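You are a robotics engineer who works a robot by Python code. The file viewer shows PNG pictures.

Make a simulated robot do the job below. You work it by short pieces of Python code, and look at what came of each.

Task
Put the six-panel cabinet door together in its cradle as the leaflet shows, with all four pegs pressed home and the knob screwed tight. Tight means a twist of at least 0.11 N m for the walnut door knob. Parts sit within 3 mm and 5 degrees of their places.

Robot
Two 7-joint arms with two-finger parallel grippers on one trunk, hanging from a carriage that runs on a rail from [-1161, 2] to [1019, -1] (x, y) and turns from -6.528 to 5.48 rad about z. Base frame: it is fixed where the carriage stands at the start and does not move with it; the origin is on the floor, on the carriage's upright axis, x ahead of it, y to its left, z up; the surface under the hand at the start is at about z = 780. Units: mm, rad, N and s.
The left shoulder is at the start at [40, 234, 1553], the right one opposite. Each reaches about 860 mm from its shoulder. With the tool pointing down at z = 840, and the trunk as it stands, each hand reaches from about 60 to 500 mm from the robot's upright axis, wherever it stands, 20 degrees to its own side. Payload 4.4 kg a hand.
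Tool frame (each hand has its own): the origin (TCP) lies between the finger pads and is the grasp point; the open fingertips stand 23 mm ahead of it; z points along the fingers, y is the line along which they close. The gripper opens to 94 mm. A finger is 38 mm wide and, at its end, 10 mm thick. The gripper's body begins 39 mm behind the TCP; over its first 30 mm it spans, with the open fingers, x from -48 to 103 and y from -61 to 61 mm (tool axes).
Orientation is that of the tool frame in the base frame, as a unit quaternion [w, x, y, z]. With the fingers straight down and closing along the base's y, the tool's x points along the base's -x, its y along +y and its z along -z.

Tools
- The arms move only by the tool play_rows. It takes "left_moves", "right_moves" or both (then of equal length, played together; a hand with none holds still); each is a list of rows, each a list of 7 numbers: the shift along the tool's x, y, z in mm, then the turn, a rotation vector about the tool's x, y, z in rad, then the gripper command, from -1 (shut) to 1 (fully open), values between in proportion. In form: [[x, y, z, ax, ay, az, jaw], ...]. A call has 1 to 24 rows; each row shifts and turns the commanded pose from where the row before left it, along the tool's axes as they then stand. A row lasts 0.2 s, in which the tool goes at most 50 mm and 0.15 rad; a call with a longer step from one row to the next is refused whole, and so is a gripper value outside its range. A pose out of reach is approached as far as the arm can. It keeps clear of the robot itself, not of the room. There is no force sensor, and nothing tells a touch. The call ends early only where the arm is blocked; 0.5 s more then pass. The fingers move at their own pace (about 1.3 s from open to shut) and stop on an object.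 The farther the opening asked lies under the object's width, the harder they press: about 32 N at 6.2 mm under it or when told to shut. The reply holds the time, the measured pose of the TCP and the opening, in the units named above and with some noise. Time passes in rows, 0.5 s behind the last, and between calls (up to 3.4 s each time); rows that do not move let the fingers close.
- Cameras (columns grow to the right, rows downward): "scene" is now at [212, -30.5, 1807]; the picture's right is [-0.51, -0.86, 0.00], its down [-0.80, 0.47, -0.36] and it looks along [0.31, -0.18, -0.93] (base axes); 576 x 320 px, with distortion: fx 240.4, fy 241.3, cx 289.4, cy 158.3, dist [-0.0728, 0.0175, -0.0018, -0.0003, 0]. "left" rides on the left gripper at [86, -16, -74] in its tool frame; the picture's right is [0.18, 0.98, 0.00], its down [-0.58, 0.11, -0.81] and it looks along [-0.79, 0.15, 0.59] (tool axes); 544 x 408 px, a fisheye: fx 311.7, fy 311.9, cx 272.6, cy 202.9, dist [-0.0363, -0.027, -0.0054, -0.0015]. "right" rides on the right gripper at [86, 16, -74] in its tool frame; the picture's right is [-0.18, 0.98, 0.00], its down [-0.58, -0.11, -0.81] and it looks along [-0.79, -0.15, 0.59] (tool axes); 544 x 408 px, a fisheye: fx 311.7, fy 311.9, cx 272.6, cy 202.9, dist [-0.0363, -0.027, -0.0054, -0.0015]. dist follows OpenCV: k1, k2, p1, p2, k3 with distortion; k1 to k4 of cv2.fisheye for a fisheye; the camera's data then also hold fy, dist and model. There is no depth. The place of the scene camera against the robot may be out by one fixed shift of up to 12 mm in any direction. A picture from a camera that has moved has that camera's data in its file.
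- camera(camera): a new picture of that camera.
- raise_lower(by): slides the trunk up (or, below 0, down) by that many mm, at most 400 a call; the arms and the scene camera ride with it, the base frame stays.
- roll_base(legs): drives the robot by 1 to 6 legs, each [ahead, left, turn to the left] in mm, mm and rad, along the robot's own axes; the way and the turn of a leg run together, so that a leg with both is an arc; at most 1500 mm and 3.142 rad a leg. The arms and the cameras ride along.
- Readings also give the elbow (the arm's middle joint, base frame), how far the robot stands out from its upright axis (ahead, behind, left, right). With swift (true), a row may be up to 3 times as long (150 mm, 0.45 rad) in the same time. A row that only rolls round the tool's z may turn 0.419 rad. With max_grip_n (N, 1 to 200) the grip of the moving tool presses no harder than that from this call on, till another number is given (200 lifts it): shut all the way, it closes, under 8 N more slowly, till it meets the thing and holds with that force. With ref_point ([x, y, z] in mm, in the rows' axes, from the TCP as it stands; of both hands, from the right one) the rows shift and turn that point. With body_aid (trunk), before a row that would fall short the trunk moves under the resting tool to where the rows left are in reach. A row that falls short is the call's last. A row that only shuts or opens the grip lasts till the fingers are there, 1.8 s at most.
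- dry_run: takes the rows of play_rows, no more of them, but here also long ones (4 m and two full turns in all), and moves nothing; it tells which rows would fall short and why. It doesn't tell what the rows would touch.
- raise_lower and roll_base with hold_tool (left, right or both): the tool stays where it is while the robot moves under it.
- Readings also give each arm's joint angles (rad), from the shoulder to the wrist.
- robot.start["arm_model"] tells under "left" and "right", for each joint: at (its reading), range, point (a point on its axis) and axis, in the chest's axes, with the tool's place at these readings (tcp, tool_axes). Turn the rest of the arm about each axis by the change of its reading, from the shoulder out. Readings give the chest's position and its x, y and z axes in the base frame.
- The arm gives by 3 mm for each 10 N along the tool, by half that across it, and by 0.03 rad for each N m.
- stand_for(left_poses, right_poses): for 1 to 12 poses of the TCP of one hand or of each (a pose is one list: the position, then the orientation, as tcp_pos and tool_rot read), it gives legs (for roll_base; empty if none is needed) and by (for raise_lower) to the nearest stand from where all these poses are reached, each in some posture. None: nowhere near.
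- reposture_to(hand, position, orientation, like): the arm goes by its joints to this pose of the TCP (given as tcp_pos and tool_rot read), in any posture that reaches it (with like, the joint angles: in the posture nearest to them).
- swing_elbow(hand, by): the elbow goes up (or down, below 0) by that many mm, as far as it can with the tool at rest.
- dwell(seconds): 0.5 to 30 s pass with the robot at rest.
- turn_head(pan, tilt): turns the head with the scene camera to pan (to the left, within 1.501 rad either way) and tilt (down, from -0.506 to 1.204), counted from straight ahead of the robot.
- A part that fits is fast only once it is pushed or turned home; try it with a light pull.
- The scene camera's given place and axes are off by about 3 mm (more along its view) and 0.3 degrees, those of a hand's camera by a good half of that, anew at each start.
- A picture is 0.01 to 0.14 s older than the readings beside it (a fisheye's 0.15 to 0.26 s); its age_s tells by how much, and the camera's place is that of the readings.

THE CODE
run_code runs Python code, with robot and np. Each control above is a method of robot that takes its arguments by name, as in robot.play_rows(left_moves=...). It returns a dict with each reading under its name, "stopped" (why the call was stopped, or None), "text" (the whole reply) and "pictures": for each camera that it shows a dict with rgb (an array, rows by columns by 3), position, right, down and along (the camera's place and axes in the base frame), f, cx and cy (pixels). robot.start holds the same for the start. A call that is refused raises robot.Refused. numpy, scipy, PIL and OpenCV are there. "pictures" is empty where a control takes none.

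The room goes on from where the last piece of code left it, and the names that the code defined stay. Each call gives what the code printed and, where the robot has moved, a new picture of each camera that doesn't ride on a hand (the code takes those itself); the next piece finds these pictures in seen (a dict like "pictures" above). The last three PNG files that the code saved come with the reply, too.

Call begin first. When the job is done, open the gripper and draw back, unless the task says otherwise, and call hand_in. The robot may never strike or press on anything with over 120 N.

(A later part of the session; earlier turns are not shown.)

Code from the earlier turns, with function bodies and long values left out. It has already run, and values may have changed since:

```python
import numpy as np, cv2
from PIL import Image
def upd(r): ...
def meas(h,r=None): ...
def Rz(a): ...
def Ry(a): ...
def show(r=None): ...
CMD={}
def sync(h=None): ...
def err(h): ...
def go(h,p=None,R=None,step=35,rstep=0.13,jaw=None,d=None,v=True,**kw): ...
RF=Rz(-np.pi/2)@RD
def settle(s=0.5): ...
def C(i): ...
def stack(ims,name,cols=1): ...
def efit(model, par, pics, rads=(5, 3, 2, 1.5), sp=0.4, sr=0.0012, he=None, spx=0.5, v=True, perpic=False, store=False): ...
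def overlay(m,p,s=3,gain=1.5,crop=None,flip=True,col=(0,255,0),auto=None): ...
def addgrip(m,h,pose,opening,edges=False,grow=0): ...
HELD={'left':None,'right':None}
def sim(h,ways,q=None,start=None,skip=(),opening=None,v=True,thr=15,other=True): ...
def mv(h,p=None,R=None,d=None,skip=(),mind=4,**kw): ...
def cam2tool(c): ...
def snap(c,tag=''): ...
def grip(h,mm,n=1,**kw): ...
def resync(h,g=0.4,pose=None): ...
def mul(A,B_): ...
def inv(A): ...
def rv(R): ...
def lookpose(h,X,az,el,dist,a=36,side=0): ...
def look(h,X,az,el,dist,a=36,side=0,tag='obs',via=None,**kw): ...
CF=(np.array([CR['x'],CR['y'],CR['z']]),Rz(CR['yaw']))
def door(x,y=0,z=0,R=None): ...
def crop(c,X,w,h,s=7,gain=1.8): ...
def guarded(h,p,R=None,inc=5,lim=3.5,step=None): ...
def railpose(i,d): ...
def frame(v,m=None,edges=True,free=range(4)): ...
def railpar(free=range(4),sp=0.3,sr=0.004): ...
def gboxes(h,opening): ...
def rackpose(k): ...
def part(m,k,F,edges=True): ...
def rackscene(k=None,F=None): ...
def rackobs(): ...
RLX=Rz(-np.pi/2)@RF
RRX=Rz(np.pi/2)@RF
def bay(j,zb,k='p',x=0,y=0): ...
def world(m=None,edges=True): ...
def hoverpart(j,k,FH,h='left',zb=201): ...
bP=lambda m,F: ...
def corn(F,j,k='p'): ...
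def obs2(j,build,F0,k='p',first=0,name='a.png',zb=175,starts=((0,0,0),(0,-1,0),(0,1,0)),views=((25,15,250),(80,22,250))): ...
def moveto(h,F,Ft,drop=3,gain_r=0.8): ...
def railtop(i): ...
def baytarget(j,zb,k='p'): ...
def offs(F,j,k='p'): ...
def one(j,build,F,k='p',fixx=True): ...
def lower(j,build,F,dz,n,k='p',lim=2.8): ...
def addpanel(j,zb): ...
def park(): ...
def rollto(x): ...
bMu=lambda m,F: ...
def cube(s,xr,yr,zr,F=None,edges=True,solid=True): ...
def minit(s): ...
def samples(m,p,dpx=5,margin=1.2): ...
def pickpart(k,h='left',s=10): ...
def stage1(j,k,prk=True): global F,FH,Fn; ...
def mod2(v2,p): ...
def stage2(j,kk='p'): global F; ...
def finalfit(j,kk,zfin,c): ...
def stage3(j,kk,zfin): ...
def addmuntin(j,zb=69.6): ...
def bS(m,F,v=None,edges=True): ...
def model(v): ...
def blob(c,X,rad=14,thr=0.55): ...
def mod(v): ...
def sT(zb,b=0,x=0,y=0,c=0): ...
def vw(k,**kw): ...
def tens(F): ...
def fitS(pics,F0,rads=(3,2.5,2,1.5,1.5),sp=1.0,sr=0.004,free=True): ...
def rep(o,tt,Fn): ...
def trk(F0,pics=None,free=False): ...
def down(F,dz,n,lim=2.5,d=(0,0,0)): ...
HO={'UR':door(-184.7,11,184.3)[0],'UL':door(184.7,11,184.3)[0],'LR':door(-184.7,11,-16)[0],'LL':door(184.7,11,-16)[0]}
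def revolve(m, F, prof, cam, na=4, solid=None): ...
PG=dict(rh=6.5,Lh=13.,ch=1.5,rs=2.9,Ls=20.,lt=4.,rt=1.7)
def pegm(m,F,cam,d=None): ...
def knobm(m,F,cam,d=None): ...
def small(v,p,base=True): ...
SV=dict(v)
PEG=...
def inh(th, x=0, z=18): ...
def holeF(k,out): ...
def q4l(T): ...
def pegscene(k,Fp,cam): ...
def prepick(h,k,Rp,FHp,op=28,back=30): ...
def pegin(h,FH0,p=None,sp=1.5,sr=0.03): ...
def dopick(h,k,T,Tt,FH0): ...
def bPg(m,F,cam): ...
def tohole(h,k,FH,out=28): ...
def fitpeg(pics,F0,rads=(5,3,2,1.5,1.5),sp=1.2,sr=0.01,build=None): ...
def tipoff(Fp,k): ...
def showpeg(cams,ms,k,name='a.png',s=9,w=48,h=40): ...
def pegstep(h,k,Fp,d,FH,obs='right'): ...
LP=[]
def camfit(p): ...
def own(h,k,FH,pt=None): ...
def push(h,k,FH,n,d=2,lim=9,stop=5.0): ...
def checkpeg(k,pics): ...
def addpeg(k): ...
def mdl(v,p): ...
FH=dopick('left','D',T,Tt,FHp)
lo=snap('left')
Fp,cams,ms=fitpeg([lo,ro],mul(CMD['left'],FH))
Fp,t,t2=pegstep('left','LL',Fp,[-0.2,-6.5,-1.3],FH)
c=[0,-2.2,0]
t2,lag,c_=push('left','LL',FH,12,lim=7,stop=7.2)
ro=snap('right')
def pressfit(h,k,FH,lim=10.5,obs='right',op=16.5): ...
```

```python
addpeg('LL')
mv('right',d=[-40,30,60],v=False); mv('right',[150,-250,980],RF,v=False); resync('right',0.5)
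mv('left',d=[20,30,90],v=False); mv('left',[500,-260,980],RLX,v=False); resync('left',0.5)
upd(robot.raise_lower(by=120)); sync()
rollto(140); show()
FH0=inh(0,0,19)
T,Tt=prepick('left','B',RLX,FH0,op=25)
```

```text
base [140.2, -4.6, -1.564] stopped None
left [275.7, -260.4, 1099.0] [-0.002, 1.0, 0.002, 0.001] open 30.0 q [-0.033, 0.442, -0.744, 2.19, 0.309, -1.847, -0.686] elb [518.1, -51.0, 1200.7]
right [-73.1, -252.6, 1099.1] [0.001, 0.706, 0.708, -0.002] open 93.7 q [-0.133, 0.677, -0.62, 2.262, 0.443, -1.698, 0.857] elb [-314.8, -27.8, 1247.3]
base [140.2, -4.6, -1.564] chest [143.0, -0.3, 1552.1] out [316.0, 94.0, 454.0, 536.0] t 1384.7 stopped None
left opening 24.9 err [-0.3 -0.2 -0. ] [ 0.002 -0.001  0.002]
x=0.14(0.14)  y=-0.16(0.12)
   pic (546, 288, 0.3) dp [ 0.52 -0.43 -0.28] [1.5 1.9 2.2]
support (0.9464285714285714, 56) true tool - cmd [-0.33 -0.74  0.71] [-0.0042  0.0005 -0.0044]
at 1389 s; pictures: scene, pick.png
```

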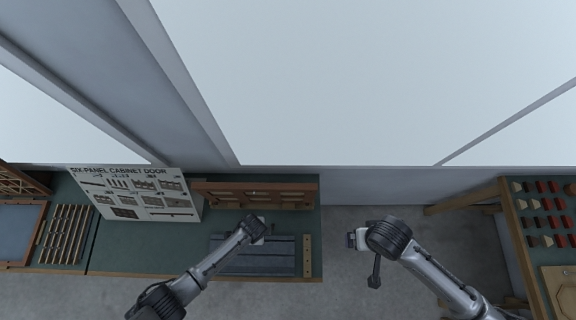

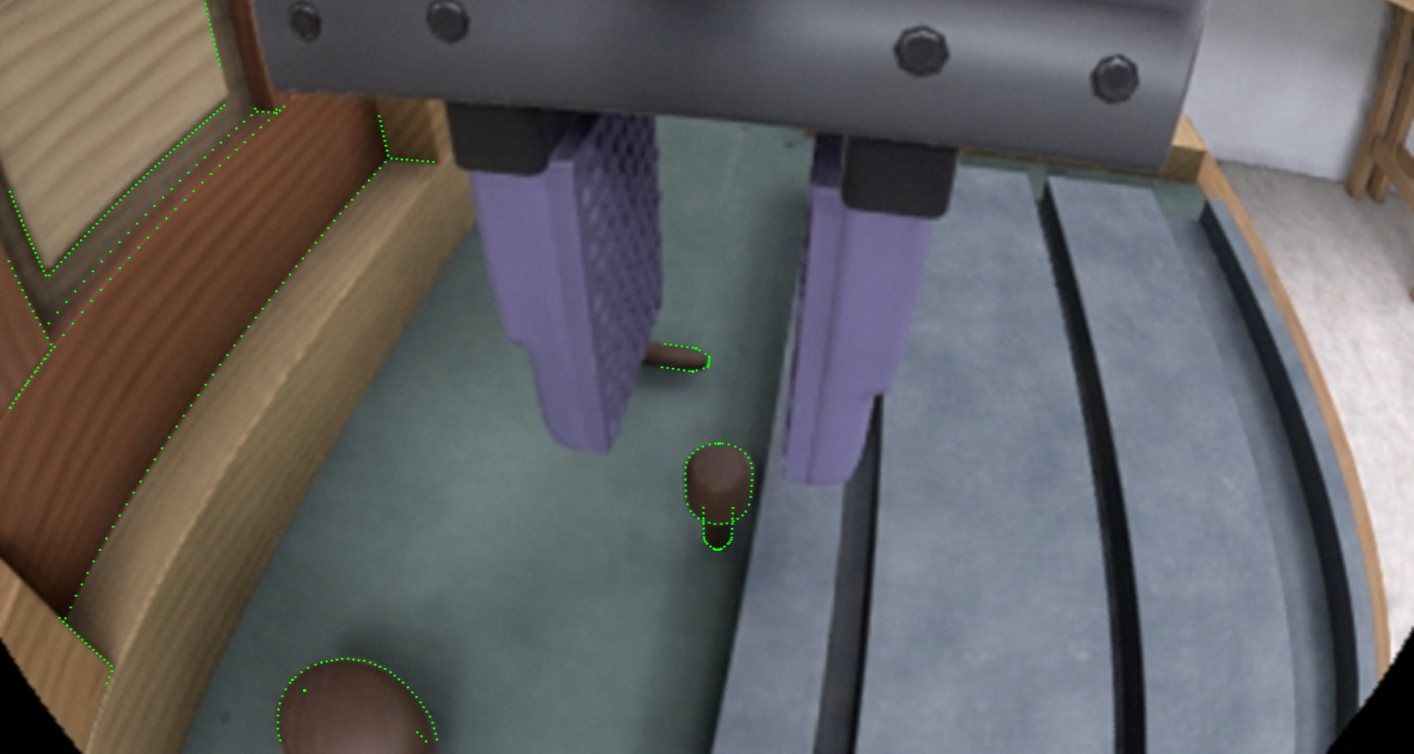

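```python
T=(T[0]+[0,0,0.5],T[1])
FH=dopick('left','B',T,Tt,FH0)
mv('left',[CMD['left'][0][0],-260,1100],v=False); resync('left',0.5)
rollto(372)
tin=mul(holeF('UL',28),inv(FH)); print(np.round(tin[0],1))
sim('left',[(tin[0]+[0,50,10],tin[1]),tin],thr=25)
BR=door(184.7-64,0,208.3+23-16)[0]
sim('right',[(BR+[-100,140,50],RRX),(BR+[0,0,45],RRX),(BR,RRX)],thr=25,opening=40)
p,R=lookpose('right',HO['UL']+[0,10,0],58,10,260); sim('right',[(p,R)],thr=25)
```

```text
left at [ 260.5 -291.1  823.7] err [ 0.4 -0.5 -0.5] [ 0.004 -0.002  0.002]
in hand [-0.57 -0.25 24.98] axis [0. 0. 1.] tip [-0.57 -0.25 42.84] support [ 0.94 66.  ]
left opening 17.1 err [ 0.4 -0.6 -0.1] [ 0.004 -0.002  0.002]
left opening 11.5 err [ 0.4 -0.6 -0.1] [ 0.004 -0.002  0.002]
in hand [-0.67 -0.28 24.98] axis [-0.002  0.     1.   ] tip [-0.7  -0.27 42.84] support [ 0.89 27.  ]
in hand [-0.69 -0.19 25.  ] axis [-0.003 -0.001  1.   ] tip [-0.74 -0.2  42.86] support [ 0.93 27.  ]
base [374.0, -2.6, -1.563] stopped None
[ 442.4 -354.1 1035.3]
  -> [ 442. -304. 1045.] q [ 0.42  0.38 -1.89  1.56 -1.18 -1.71 -1.09] e 0.0 {}
  -> [ 442. -354. 1035.] q [ 0.47  0.35 -1.86  1.47 -1.13 -1.62 -1.04] e 0.0 {'held-rail0': 16.2, 'held-ten0': 18.0, 'held-dp0_90': 20.6, 'held-tstile': 10.0}
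  -> [ 279. -278. 1116.] q [ 0.38  0.54 -1.19  2.16  0.56 -1.76 -0.26] e 0.0 {}
  -> [ 379. -418. 1111.] q [ 0.61  0.21 -1.14  1.63  0.64 -1.71 -0.42] e 0.0 {}
  -> [ 379. -418. 1066.] q [ 0.58  0.19 -1.17  1.52  0.6  -1.59 -0.46] e 0.0 {'hand-dp0_90': 23.9, 'hand-tstile': 9.0}
  -> [ 324. -325. 1084.] q [ 0.18  0.62 -1.04  2.    0.53 -0.77 -0.1 ] e 0.0 {'hand-tstile': 24.9}
at 1400 s; pictures: scene, a.png
```

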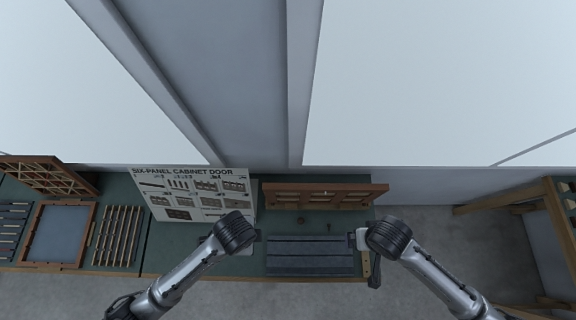

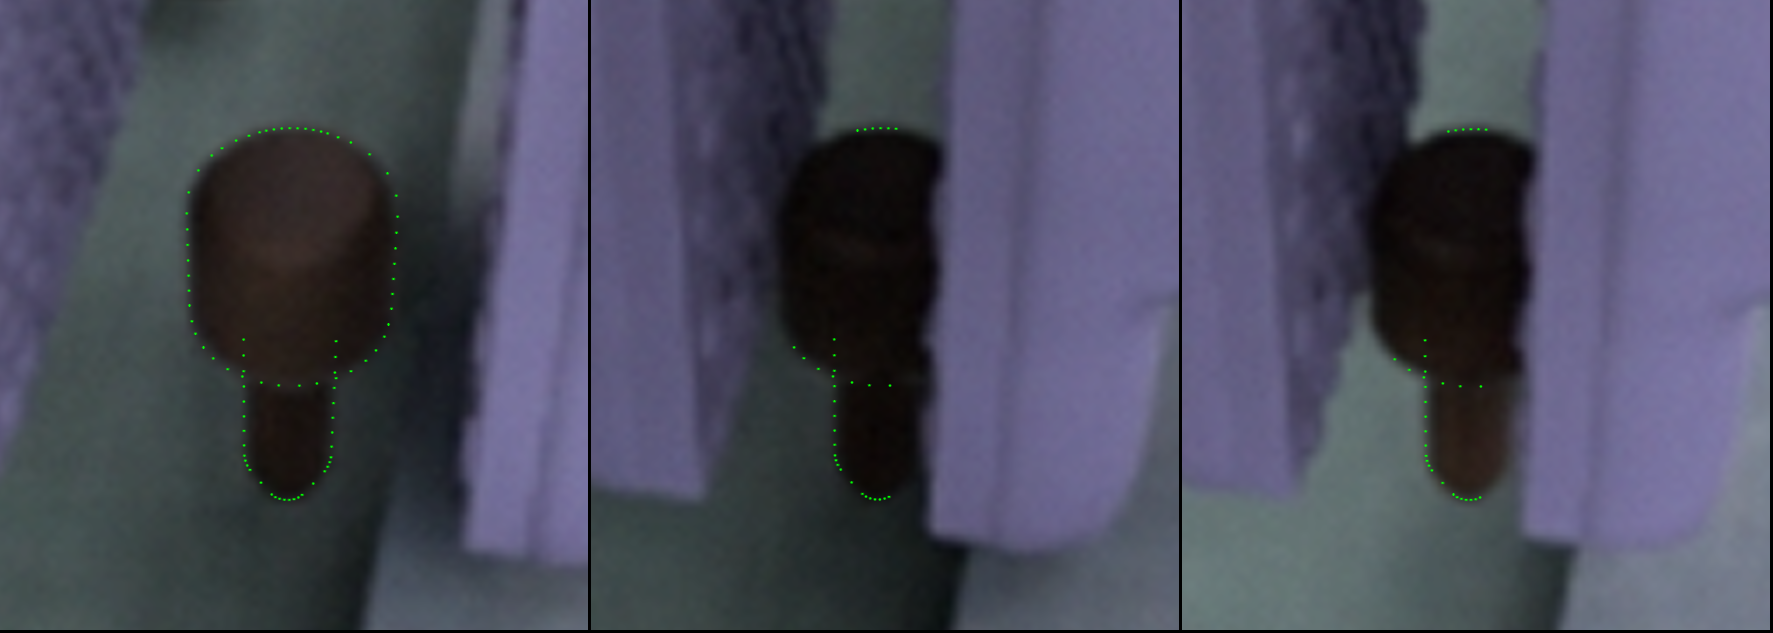

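```python
mv('left',tin[0]+[0,50,10],tin[1],v=False); resync('left',0.5); mv('left',tin[0]+[0,20,4],v=False); resync('left',0.5); mv('left',tin[0],tin[1],step=8); settle()
ro=look('right',HO['UL']+[0,10,0],60,8,255,mind=12)
lo=snap('left')
Fp,cams,ms=fitpeg([lo,ro],mul(CMD['left'],FH)); tipoff(Fp,'UL'); tipoff(mul(cam2tool(cams[0]),FH),'UL')
showpeg(cams,ms,'UL')
```

```text
left cmd [ 442.4 -354.1 1035.3] err [-0.7 -0.4  0.7] [ 0.001 -0.    -0.   ] open 11.1
  tip x 2.52 z 0.05 out 6.97 | axis x 0.000 z 0.000
  tip x -0.83 z 1.49 out 9.25 | axis x -0.000 z -0.006
at 1410 s; pictures: scene, a.png
```

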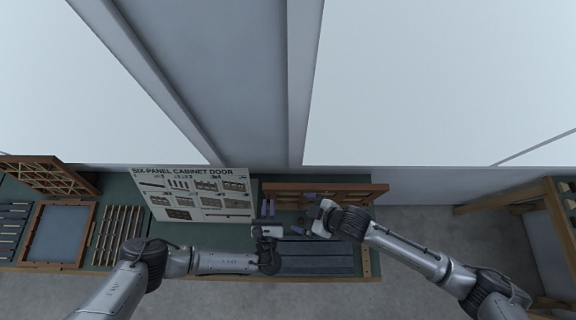

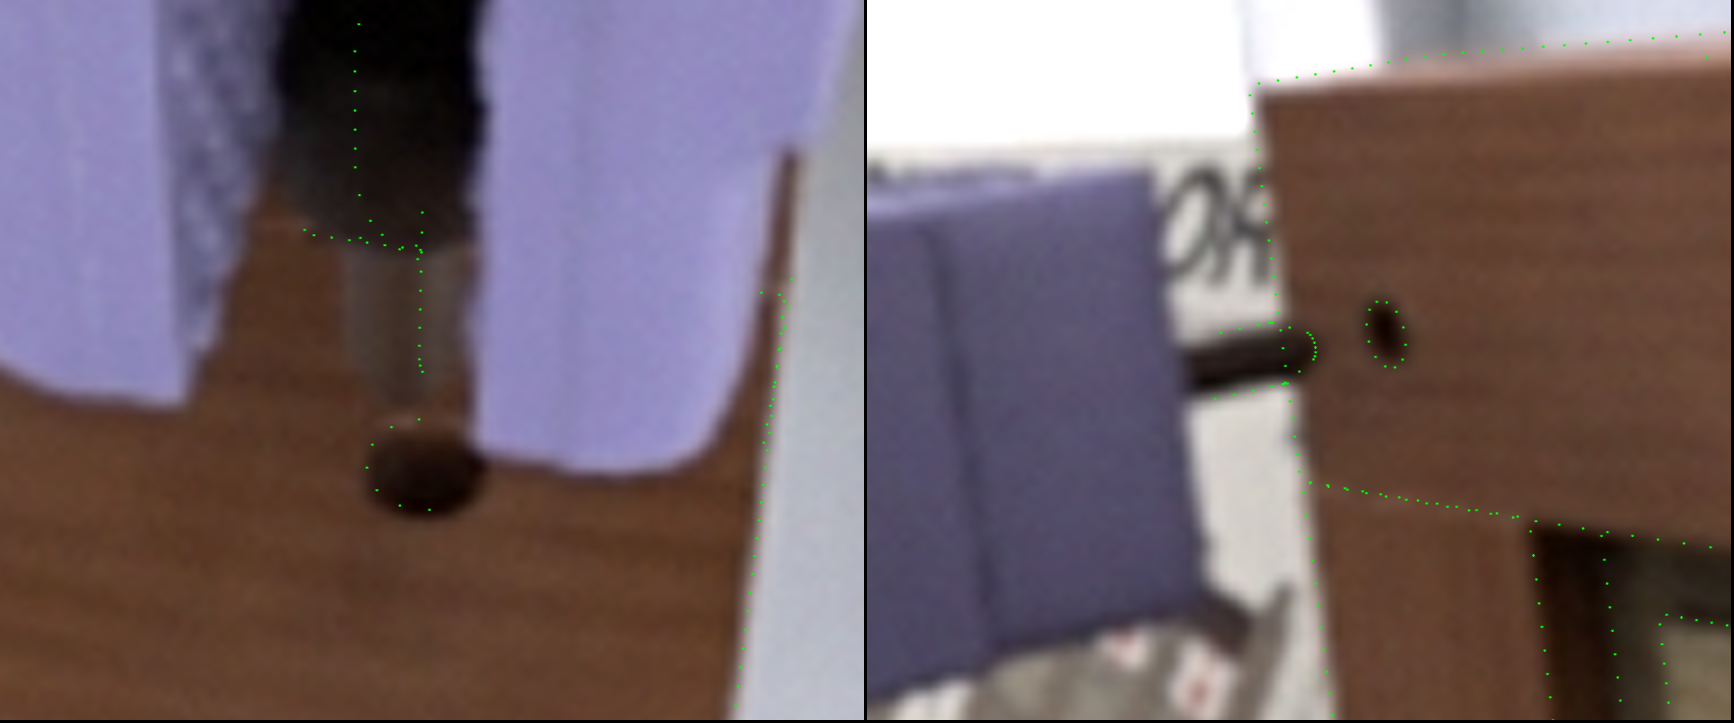

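```python
def sidefit(ro,Fo,k):
    cam=C(ro)['position']
    def model(v_,p):
        m=world(); pegm(m,(Fo[0]+[v_['x'],v_['y'],v_['z']],Fo[1]),cam)
        for h in CMD:
            if p['cam']!=h: addgrip(m,h,p['tools'][h],p['opens'][h],grow=1.5)
        return m
    v_,cams,ms=efit(model,dict(x=(0,.15),y=(0,.5),z=(-0.7,1)),[ro],rads=(3,2,1.5,1.5),sp=1.2,sr=0.003,perpic=True,v=False); print({a:round(float(b),2) for a,b in v_.items()}); return v_
c_,m_=camfit(lo); Fo=mul(cam2tool(c_),FH); tipoff(Fo,'UL'); vb=sidefit(ro,Fo,'UL')
def brace(h,xd):
    Rb=CF[1]@(RRX if h=='right' else RLX); BR=door(xd,0,208.3+23-16)[0]; s=-1 if h=='right' else 1
    mv(h,[BR[0]+s*70,-300,1120],Rb,v=False); resync(h,0.5); grip(h,40)
    mv(h,BR+[0,0,40],v=False); settle(); p=snap(h); c_,m_=camfit(p); Tt=cam2tool(c_); print('true-cmd',np.round(Tt[0]-CMD[h][0],2),np.round(rv(Tt[1]@Rb.T),4))
    resync(h,1.0,Tt); go(h,BR+[0,0,20],Rb,step=10,v=False); guarded(h,BR,inc=5); settle()
    c_,m_=camfit(snap(h)); e=cam2tool(c_)[0]-BR; print('offset',np.round(e,2))
    if abs(e[1])>0.7: go(h,d=[0,-e[1],0],step=2,v=False); settle()
    grip(h,27); grip(h,0); settle(); return overlay(m_,c_,1.6,1.4)
im=brace('right',184.7-64)
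t2,lag,c_=own('left','UL',FH)
stack([im,overlay(world(),c_,1.6,1.4)],'a.png',2)
```

```text
tip x -0.80 z 1.45 out 9.22 | axis x -0.000 z -0.006
{'x': -0.02, 'y': -0.36, 'z': -0.78}
right opening 39.6 err [-0.1  0.7  0. ] [0.001 0.002 0.001]
true-cmd [ 1.33  0.58 -0.11] [ 0.0047  0.0001 -0.0032]
right at [ 378.6 -418.1 1065.7] err [-2.  -1.9  0.2] [-0.006  0.002  0.005]
offset [ 0.04 -0.43 -1.13]
right opening 26.8 err [-1.9 -1.9  0.3] [-0.006  0.002  0.005]
right opening 21.6 err [-1.9 -1.8  0.3] [-0.004  0.002  0.003]
head out 27.30 (tip 9.44) x -0.69 z 1.31 | cmd y -354.1 lag [-0.7 -0.7  1.4] err [-0.4 -0.5  0.4] [ 0.001  0.002 -0.002]
at 1421 s; pictures: scene, a.png
```

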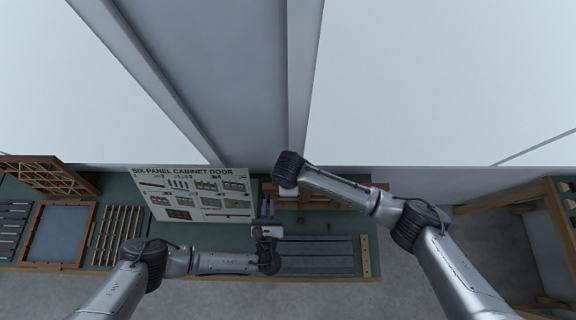

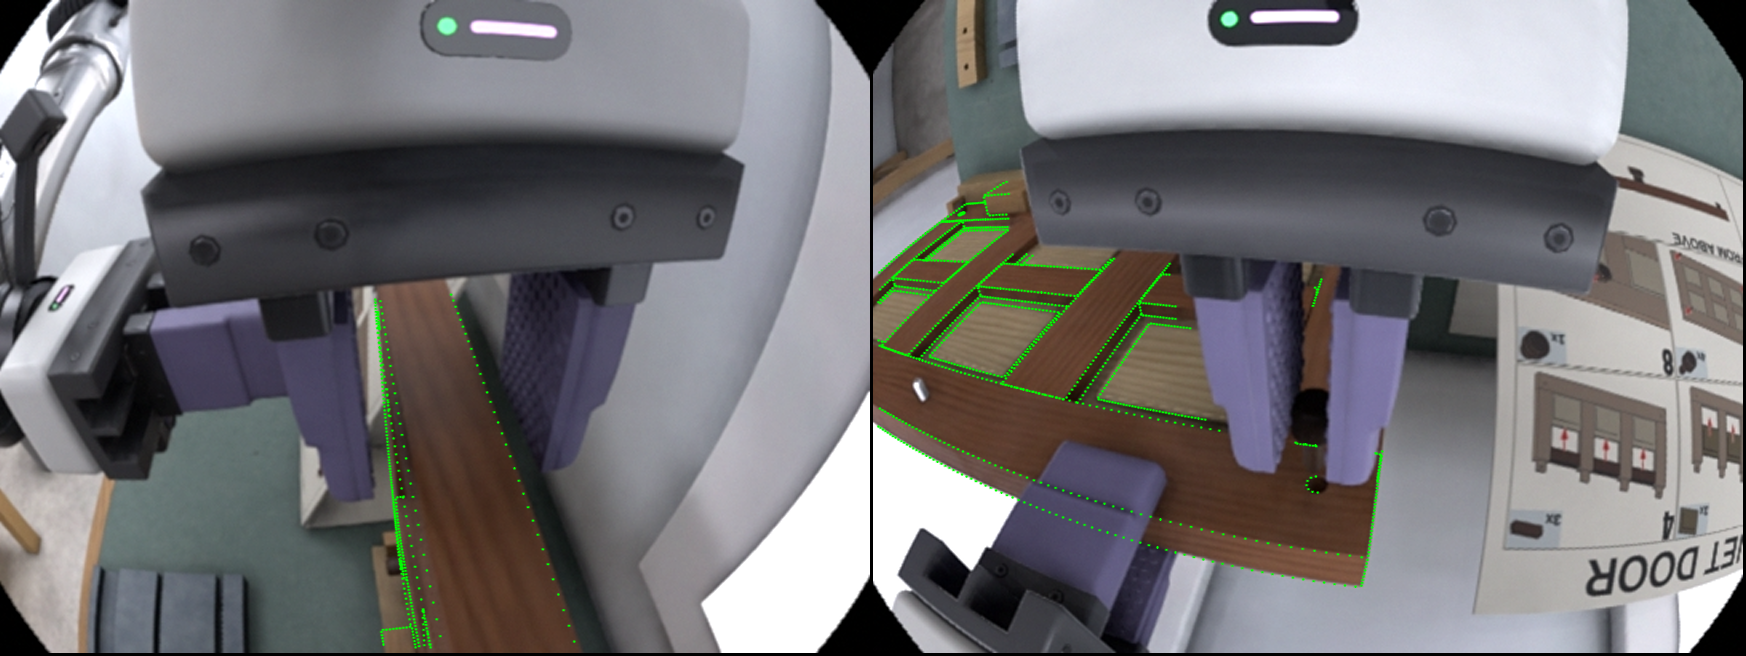

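```python
def bpush(h,o,k,FH,n,lim=11,stop=0.3,d=2.0,zb=0.75,gain=0.5):
    if BRC[0] is None: BRC[:]=[CMD[o][0].copy(),meas(o)[0].copy(),0.0]
    lag=np.zeros(3)
    for i in range(n):
        go(h,d=CF[1]@np.array([0,-d,0.]),step=2.5,v=False); t2,lag,c_=own(h,k,FH)
        want=gain*max(0,lag[1]-0.5)
        if abs(want-BRC[2])>0.7: go(o,BRC[0]+[0,want,0],step=2,v=False); BRC[2]=want
        print('      brace cmd +%.1f moved'%BRC[2],np.round(meas(o)[0]-BRC[1],1))
        if lag[1]>lim or t2[1]<stop: break
    return t2,lag,c_
BRC=[None,None,0]
go('left',d=[0.7,-6.5,-0.55],step=2.5,v=False); t2,lag,c_=own('left','UL',FH)
c=[0,-1.0,0]
if abs(t2[2]-0.75)>0.5: c[2]=-(t2[2]-0.75)*0.7
if abs(t2[0])>0.5: c[0]=-t2[0]*0.7
go('left',d=c,step=2.5,v=False); t2,lag,c_=own('left','UL',FH); im0=crop(c_,HO['UL']+[0,10,0],48,40,9,2.2)
t2,lag,c_=bpush('left','right','UL',FH,9,lim=6,stop=5)
stack([im0,crop(c_,HO['UL']+[0,10,0],48,40,9,2.2)],'a.png',2)
```

```text
head out 21.90 (tip 4.04) x 0.37 z 0.97 | cmd y -360.6 lag [-0.3  0.4  1.6] err [-0.7 -0.1  0.6] [0.002 0.001 0.001]
head out 20.51 (tip 2.65) x 0.62 z 0.95 | cmd y -361.6 lag [-0.   0.   1.6] err [-0.   0.7 -0.4] [ 0.002  0.001 -0.003]
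head out 19.13 (tip 1.26) x 0.78 z 0.78 | cmd y -363.6 lag [0.2 0.6 1.5] err [-0.2  0.1 -0.4] [ 0.002  0.001 -0.001]
      brace cmd +0.0 moved [0. 0. 0.]
head out 16.96 (tip -0.90) x 0.83 z 0.70 | cmd y -365.6 lag [0.2 0.5 1.3] err [-0.3 -0.9  0.6] [ 0.002  0.001 -0.003]
      brace cmd +0.0 moved [0. 0. 0.]
head out 14.84 (tip -3.02) x 0.90 z 0.54 | cmd y -367.6 lag [0.3 0.3 1.2] err [-0.9  0.5  0.1] [ 0.003  0.002 -0.004]
      brace cmd +0.0 moved [ 0.  -0.1  0. ]
head out 13.23 (tip -4.63) x 0.55 z 0.47 | cmd y -369.6 lag [-0.   0.7  1.1] err [-0.5  0.4 -0.2] [ 0.     0.003 -0.003]
      brace cmd +0.0 moved [ 0.  -0.3  0.1]
head out 11.62 (tip -6.24) x 0.42 z 0.12 | cmd y -371.6 lag [-0.2  1.1  0.8] err [-0.8  1.9  1.2] [ 0.001  0.002 -0.002]
      brace cmd +0.0 moved [-1.  -0.2  0.8]
head out 10.17 (tip -7.69) x 0.34 z -0.07 | cmd y -373.6 lag [-0.3  1.7  0.6] err [-0.8  1.4  0.1] [ 0.     0.003 -0.001]
      brace cmd +0.0 moved [-0.2 -0.5  1.5]
head out 9.32 (tip -8.54) x 0.32 z -0.21 | cmd y -375.6 lag [-0.4  2.8  0.4] err [ 0.4  0.8 -0.7] [ 0.003  0.002 -0.   ]
      brace cmd +1.2 moved [0.9 3.7 0.3]
head out 6.11 (tip -11.76) x 0.40 z 0.26 | cmd y -377.6 lag [-0.2  1.6  1. ] err [-1.3  1.8 -0.4] [ 0.003 -0.    -0.002]
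      brace cmd +1.2 moved [0.9 3.4 0.3]
head out 4.73 (tip -13.13) x 0.36 z 0.14 | cmd y -379.6 lag [-0.3  2.2  0.8] err [-1.9  1.2  0.6] [ 0.001  0.002 -0.002]
      brace cmd +1.2 moved [-0.8  0.9 -0.5]
at 1427 s; pictures: scene, a.png
```

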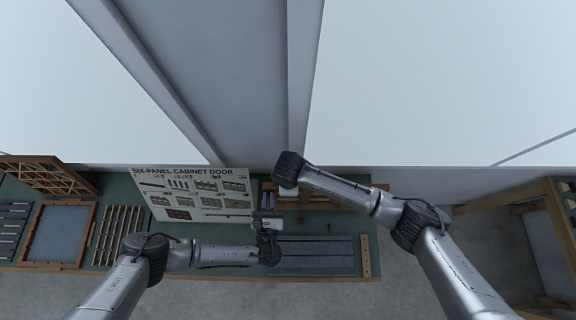

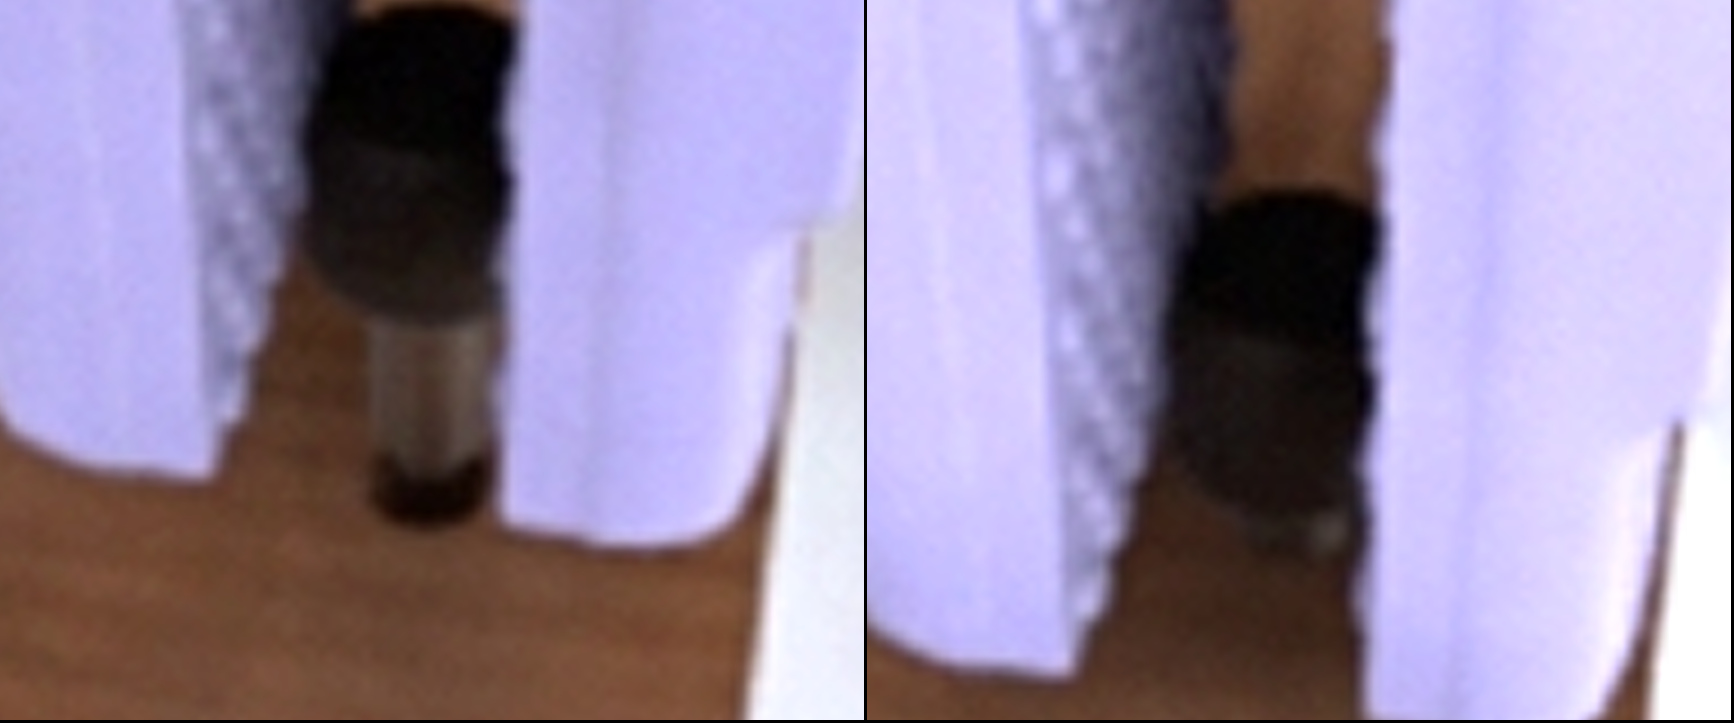

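```python
t2,lag,c_=bpush('left','right','UL',FH,9,lim=9.5,stop=-2.5,gain=0.4)
Fh,im=pegin('left',FH,sp=0.6,sr=0.02)
stack([im,crop(c_,HO['UL']+[0,10,0],48,40,8,2.2),crop(snap('right'),HO['UL']+[0,10,0],60,50,5,1.6)],'a.png',3)
```

```text
head out 3.93 (tip -13.93) x 0.31 z -0.11 | cmd y -381.6 lag [-0.4  3.4  0.5] err [-2.   3.5 -0.4] [-0.001  0.002 -0.   ]
      brace cmd +1.2 moved [-0.8  0.4 -0.4]
head out 3.35 (tip -14.51) x 0.29 z -0.26 | cmd y -383.6 lag [-0.4  4.8  0.4] err [-1.1  5.2 -0.1] [ 0.     0.001 -0.003]
      brace cmd +1.2 moved [0.  0.2 0. ]
head out 2.75 (tip -15.11) x 0.26 z -0.60 | cmd y -385.6 lag [-0.5  6.2  0.1] err [-1.   4.1  1.1] [ 0.002  0.001 -0.003]
      brace cmd +2.3 moved [-0.1 -0.3  0. ]
head out 1.56 (tip -16.30) x 0.21 z -1.18 | cmd y -387.6 lag [-0.6  7.1 -0.5] err [-1.1  5.1 -1.5] [ 0.003 -0.    -0.006]
      brace cmd +2.3 moved [ 0.  -0.2  0. ]
head out -1.28 (tip -19.14) x 0.24 z -1.34 | cmd y -389.6 lag [-0.5  6.2 -0.6] err [-1.3  4.1  0.1] [ 0.005  0.002 -0.002]
      brace cmd +2.3 moved [0.  0.1 0. ]
head out -2.12 (tip -19.98) x 0.25 z -1.22 | cmd y -391.6 lag [-0.5  7.4 -0.5] err [-2.1  5.6 -0.6] [ 0.001 -0.    -0.   ]
      brace cmd +2.3 moved [ 0.  -0.1  0. ]
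head out -3.05 (tip -20.91) x 0.19 z -1.36 | cmd y -393.6 lag [-0.6  8.4 -0.7] err [-2.2  7.2 -0.5] [ 0.004  0.001 -0.001]
      brace cmd +3.2 moved [-0.5 -0.2 -0.1]
in hand [-1.16  0.03 24.62] axis [-0.025 -0.003  1.   ] tip [-1.61 -0.03 42.48] support [ 0.5 32. ]
at 1431 s; pictures: scene
```

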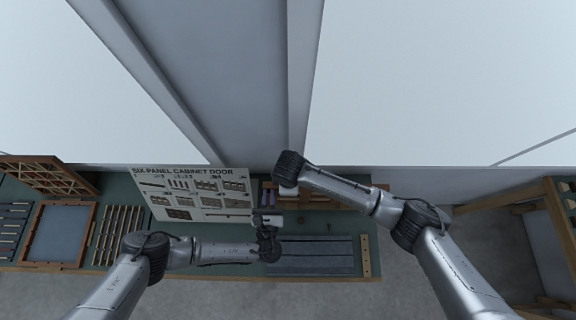

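View /workdir/runs/start0/a.png

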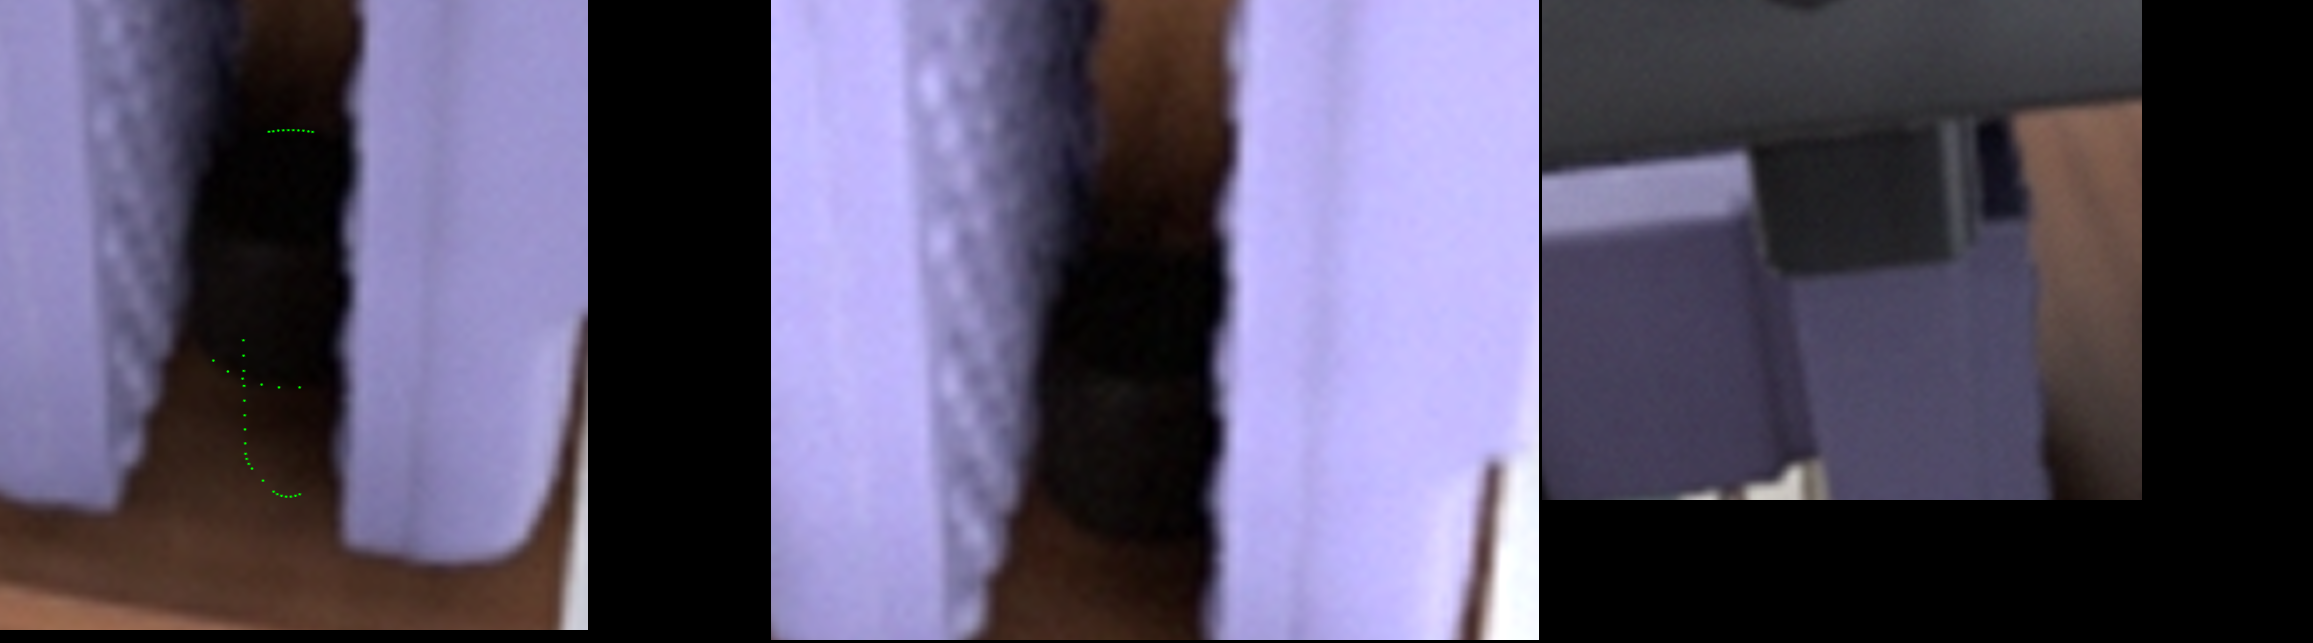

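```python
def relax(h,o,back):
    for s in (0.5,0.5):
        go(h,d=[0,back*s,0],step=3,v=False); go(o,d=[0,-BRC[2]*s,0],step=2,v=False)
    BRC[:]=[None,None,0]; settle(); print(err(h),err(o))
relax('left','right',10.5)
grip('left',22); settle(); HELD['left']=None
go('left',d=[0,18,0],step=6,v=False)
grip('right',36); settle(); guarded('right',CMD['right'][0]+[0,0,28],inc=10); go('right',d=[0,0,20],v=False)
go('left',d=[0,25,10],step=12,v=False); grip('left',30); settle(); lo=snap('left')
mv('right',[300,-300,1120],v=False); grip('right',94)
ro=look('right',HO['UL']+[0,10,0],60,8,255,mind=12)
cams,ms=checkpeg('UL',[lo,ro]); showpeg(cams,ms,'UL',s=8)
```

```text
(array([-0.3,  0. , -0.6]), array([ 0.004,  0.001, -0.001])) (array([-2.2, -1. ,  0.5]), array([-0.006,  0.   , -0.001]))
left opening 22.2 err [-0.1 -0.1 -0.5] [ 0.005  0.002 -0.002]
right opening 36.0 err [-2.2 -1.   0.4] [-0.006  0.002  0.003]
right at [ 378.6 -418.1 1093.7] err [-1.9 -0.6  0.3] [-0.006  0.002  0.003]
left opening 30.4 err [-0.3 -0.2  0.2] [-0.003  0.002 -0.002]
right opening 94.0 err [-2.  -1.2 -0.2] [-0.006  0.002  0.003]
UL head gap -0.53
at 1448 s; pictures: scene, a.png
```

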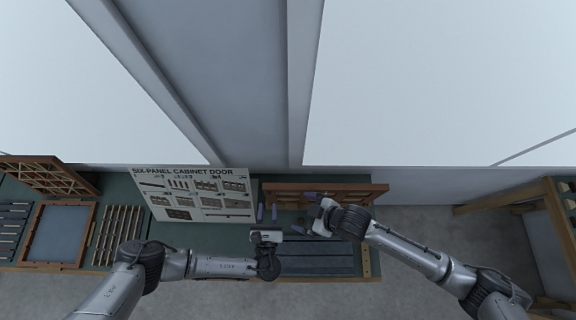

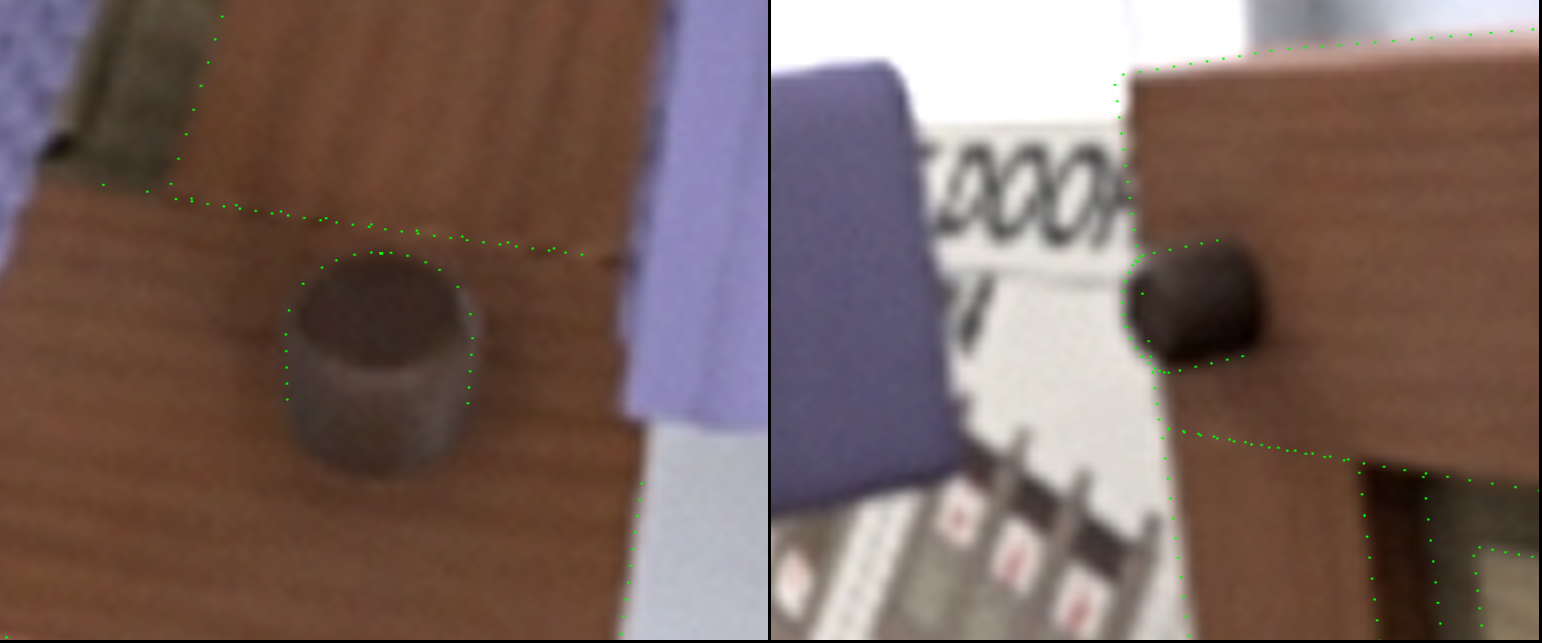

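```python
addpeg('UL')
mv('right',d=[-50,40,10],v=False); mv('right',[200,-250,1080],RF,v=False); resync('right',0.5)
mv('left',d=[30,30,40],v=False); mv('left',[520,-270,1110],RLX,v=False); resync('left',0.5)
PEG['C']=(np.array([SV['Cx'],SV['Cy'],787.6]),PEG['C'][1])
FH9=(np.array([19.8,0,18.5]),Ry(np.pi/2))
Rp=Rz(SV['Ca'])@RF@FH9[1]; print(np.round(Rp[:,2],3))
T=mul((PEG['C'][0],Rp),inv(FH9)); print(np.round(T[0],1))
sim('right',[(T[0]+[0,0,100],T[1]),T],skip=('pegC',),opening=26,thr=30)
T,Tt=prepick('right','C',Rp,FH9,op=26,back=25)
```

```text
[ 0.008  1.    -0.   ]
[ 212.5 -339.4  806.1]
  -> [ 213. -339.  906.] q [ 0.07  0.32 -0.72  1.42  0.3  -1.27  0.65] e 0.0 {'hand-rail2': 18.5, 'arm-rail2': 23.4, 'arm-ten2': 19.0, 'hand-dm2': 26.2, 'hand-dm1': 18.4, 'hand-dp1_90': 24.4, 'arm-dp1_90': 25.6, 'hand-dp2_90': 27.6, 'arm-tstile': 8.1, 'hand-stud': 23.9, 'arm-stud': 15.3}
  -> [ 213. -339.  806.] q [ 0.17  0.17 -0.74  0.89  0.3  -0.92  0.55] e 0.0 {'hand-table': 3.1, 'hand-cradle': 28.4, 'hand-blockR': 20.2, 'hand-stile': 18.5, 'hand-rail2': 18.5, 'arm-rail2': 7.4, 'arm-ten2': 15.5, 'hand-dp1_-6': 24.4, 'arm-dp1_-6': 24.1, 'hand-dp2_-6': 27.6, 'arm-dp2_-6': 29.2, 'hand-dm2': 26.2, 'arm-dm2': 18.9, 'hand-dm1': 18.4, 'arm-dm1': 10.4, 'hand-dp1_90': 24.4, 'arm-dp1_90': 13.4, 'hand-dp2_90': 27.6, 'arm-dp2_90': 19.2, 'arm-tstile': 7.4, 'arm-stud': 10.9}
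right opening 25.5 err [-0.9  0.4 -0.6] [ 0.001 -0.005  0.004]
Traceback (most recent call last):
  File "code159", line 9, in <module>
    T,Tt=prepick('right','C',Rp,FH9,op=26,back=25)
         ~~~~~~~^^^^^^^^^^^^^^^^^^^^^^^^^^^^^^^^^^
  File "code135", line 10, in prepick
    mv(h,T[0]+[0,0,back],T[1],v=False,skip=('peg'+k,)); settle(); p=snap(h); cam=C(p)['position']; Fp=PEG[k]
    ~~^^^^^^^^^^^^^^^^^^^^^^^^^^^^^^^^^^^^^^^^^^^^^^^^
RuntimeError: too near: {'arm-rail2': 7.4, 'arm-tstile': 7.5}
at 1459 s; pictures: scene
```

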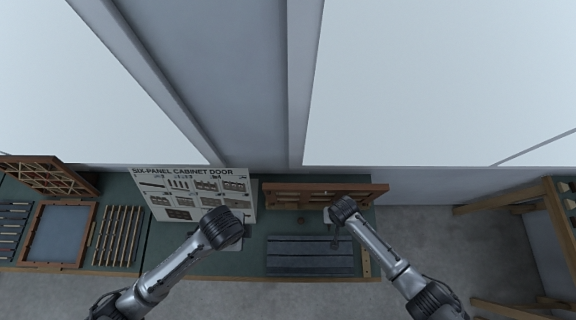

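```python
FH9=(np.array([20.6,0,18.4]),Ry(np.radians(93.5)))
Rp=Rz(SV['Ca'])@RF@Ry(np.pi/2); T=mul((PEG['C'][0],Rp),inv(FH9)); print(np.round(T[0],1),np.round(T[1][:,2],3))
sim('right',[(T[0]+[0,0,60],T[1]),T],skip=('pegC',),opening=26,thr=21)
T,Tt=prepick('right','C',Rp,FH9,op=26,back=25)
Image.fromarray(crop(snap('scene'),[213,-380,1040],60,45,8,1.3)).save('b.png')
```

```text
[ 212.5 -339.   807.2] [-0.    -0.061 -0.998]
  -> [ 213. -339.  867.] q [ 0.07  0.28 -0.72  1.27  0.24 -1.1   0.64] e 0.0 {'hand-rail2': 20.1, 'arm-rail2': 18.3, 'arm-ten2': 20.8, 'hand-dm1': 20.0, 'arm-tstile': 12.7, 'arm-stud': 15.3}
  -> [ 213. -339.  807.] q [ 0.14  0.18 -0.73  0.93  0.24 -0.88  0.59] e 0.0 {'hand-table': 3.1, 'arm-rail2': 17.7, 'arm-dm1': 20.5, 'arm-tstile': 18.3}
right opening 25.5 err [-0.6  0.4 -0.3] [ 0.002 -0.002 -0.   ]
x=-0.39(0.18)  y=0.14(0.11)
   pic (577, 303, 0.28) dp [-0.66 -0.82  0.79] [-1.1  1.1 -0.9]
support (0.9459459459459459, 74) true tool - cmd [ 0.71 -1.78  1.01] [-0.0023 -0.0015 -0.0032]
at 1462 s; pictures: scene, pick.png, b.png
```

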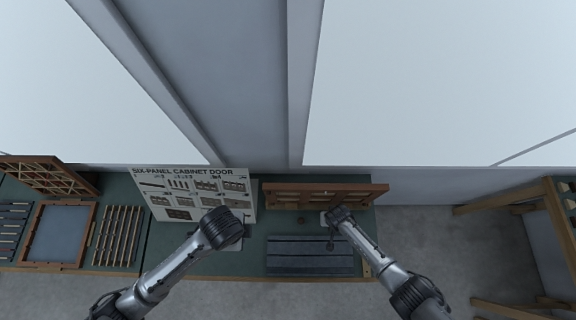

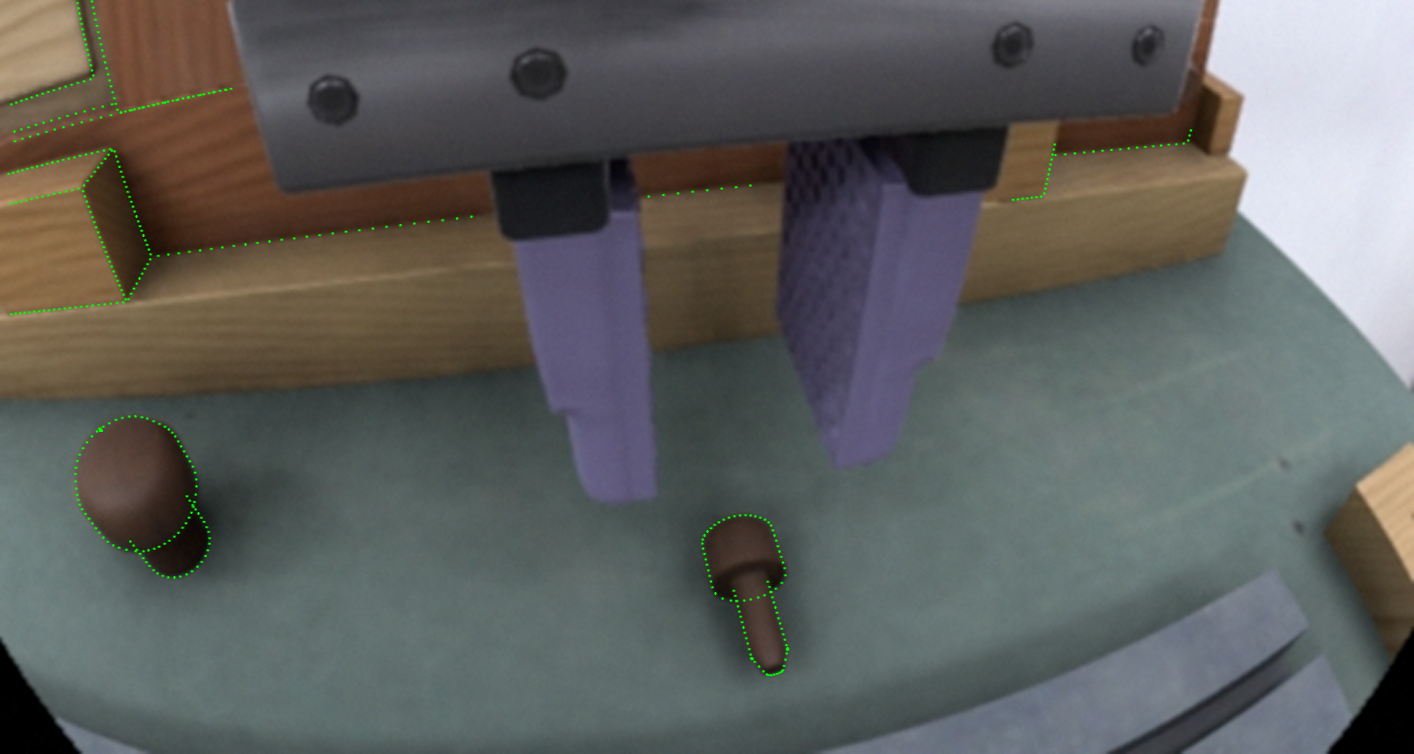

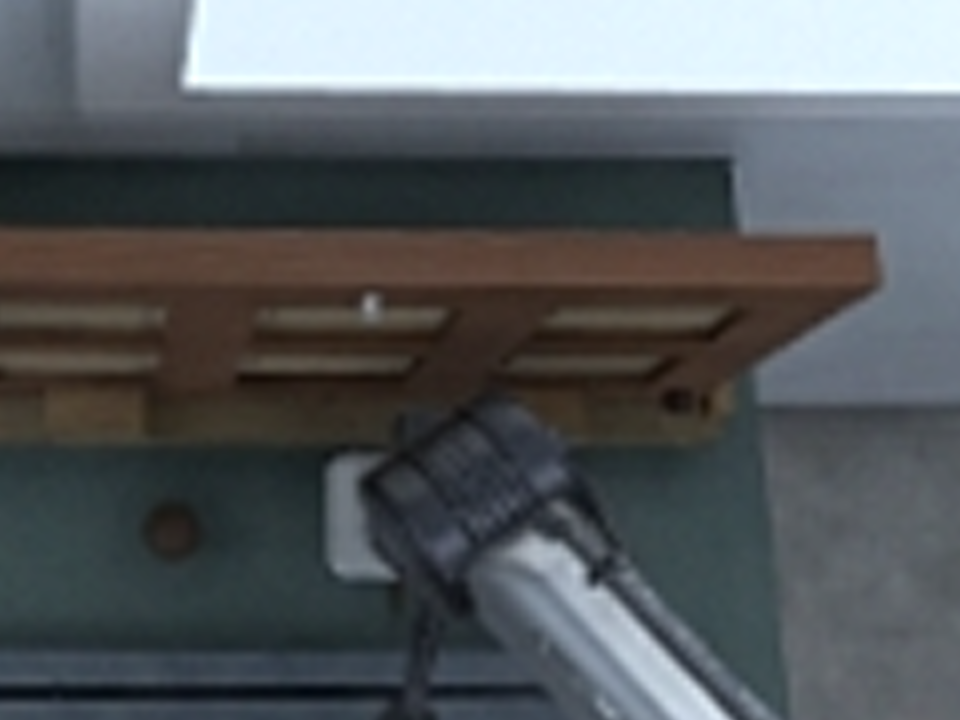

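```python
h='right'; resync(h,1.0,Tt); go(h,T[0]+[0,0,14],T[1],v=False,step=8); guarded(h,T[0]+[0,0,4],inc=4); settle()
def truetool(h,k='C'):
    p=snap(h); cam=C(p)['position']
    v,cams,ms=efit(lambda v:pegscene(k,PEG[k],cam) if k else pegscene(None,None,cam),dict(dummy=(0,1)),[p],rads=(5,3,2,1.5,1.5),sp=1.0,sr=0.002,v=False); return cam2tool(cams[0])
Tt=truetool(h); e=Tt[0]-CMD[h][0]; print('true-cmd',np.round(e,2))
guarded(h,T[0]-e,inc=2,lim=2.2); settle(); Tt=truetool(h); F1=mul(inv(Tt),(PEG['C'][0],Rp)); print('peg in tool',np.round(F1[0],2),np.round(F1[1][:,2],3))
F1,i1=pegin(h,F1,sp=0.4,sr=0.003)
Image.fromarray(i1).save('a.png')
```

```text
right at [ 212.2 -338.9  811.2] err [-0.8  1.5 -0.6] [-0.001 -0.003 -0.003]
true-cmd [-0.29  0.29  0.14]
right at [ 212.5 -339.2  807.1] err [-0.7  2.   0. ] [-0.001 -0.003 -0.003]
peg in tool [20.4  -0.16 18.41] [ 0.998 -0.003 -0.062]
in hand [20.47 -0.15 18.34] axis [ 0.998 -0.003 -0.062] tip [38.3  -0.21 17.24] support [ 0.79 80.  ]
at 1466 s; pictures: scene, a.png
```

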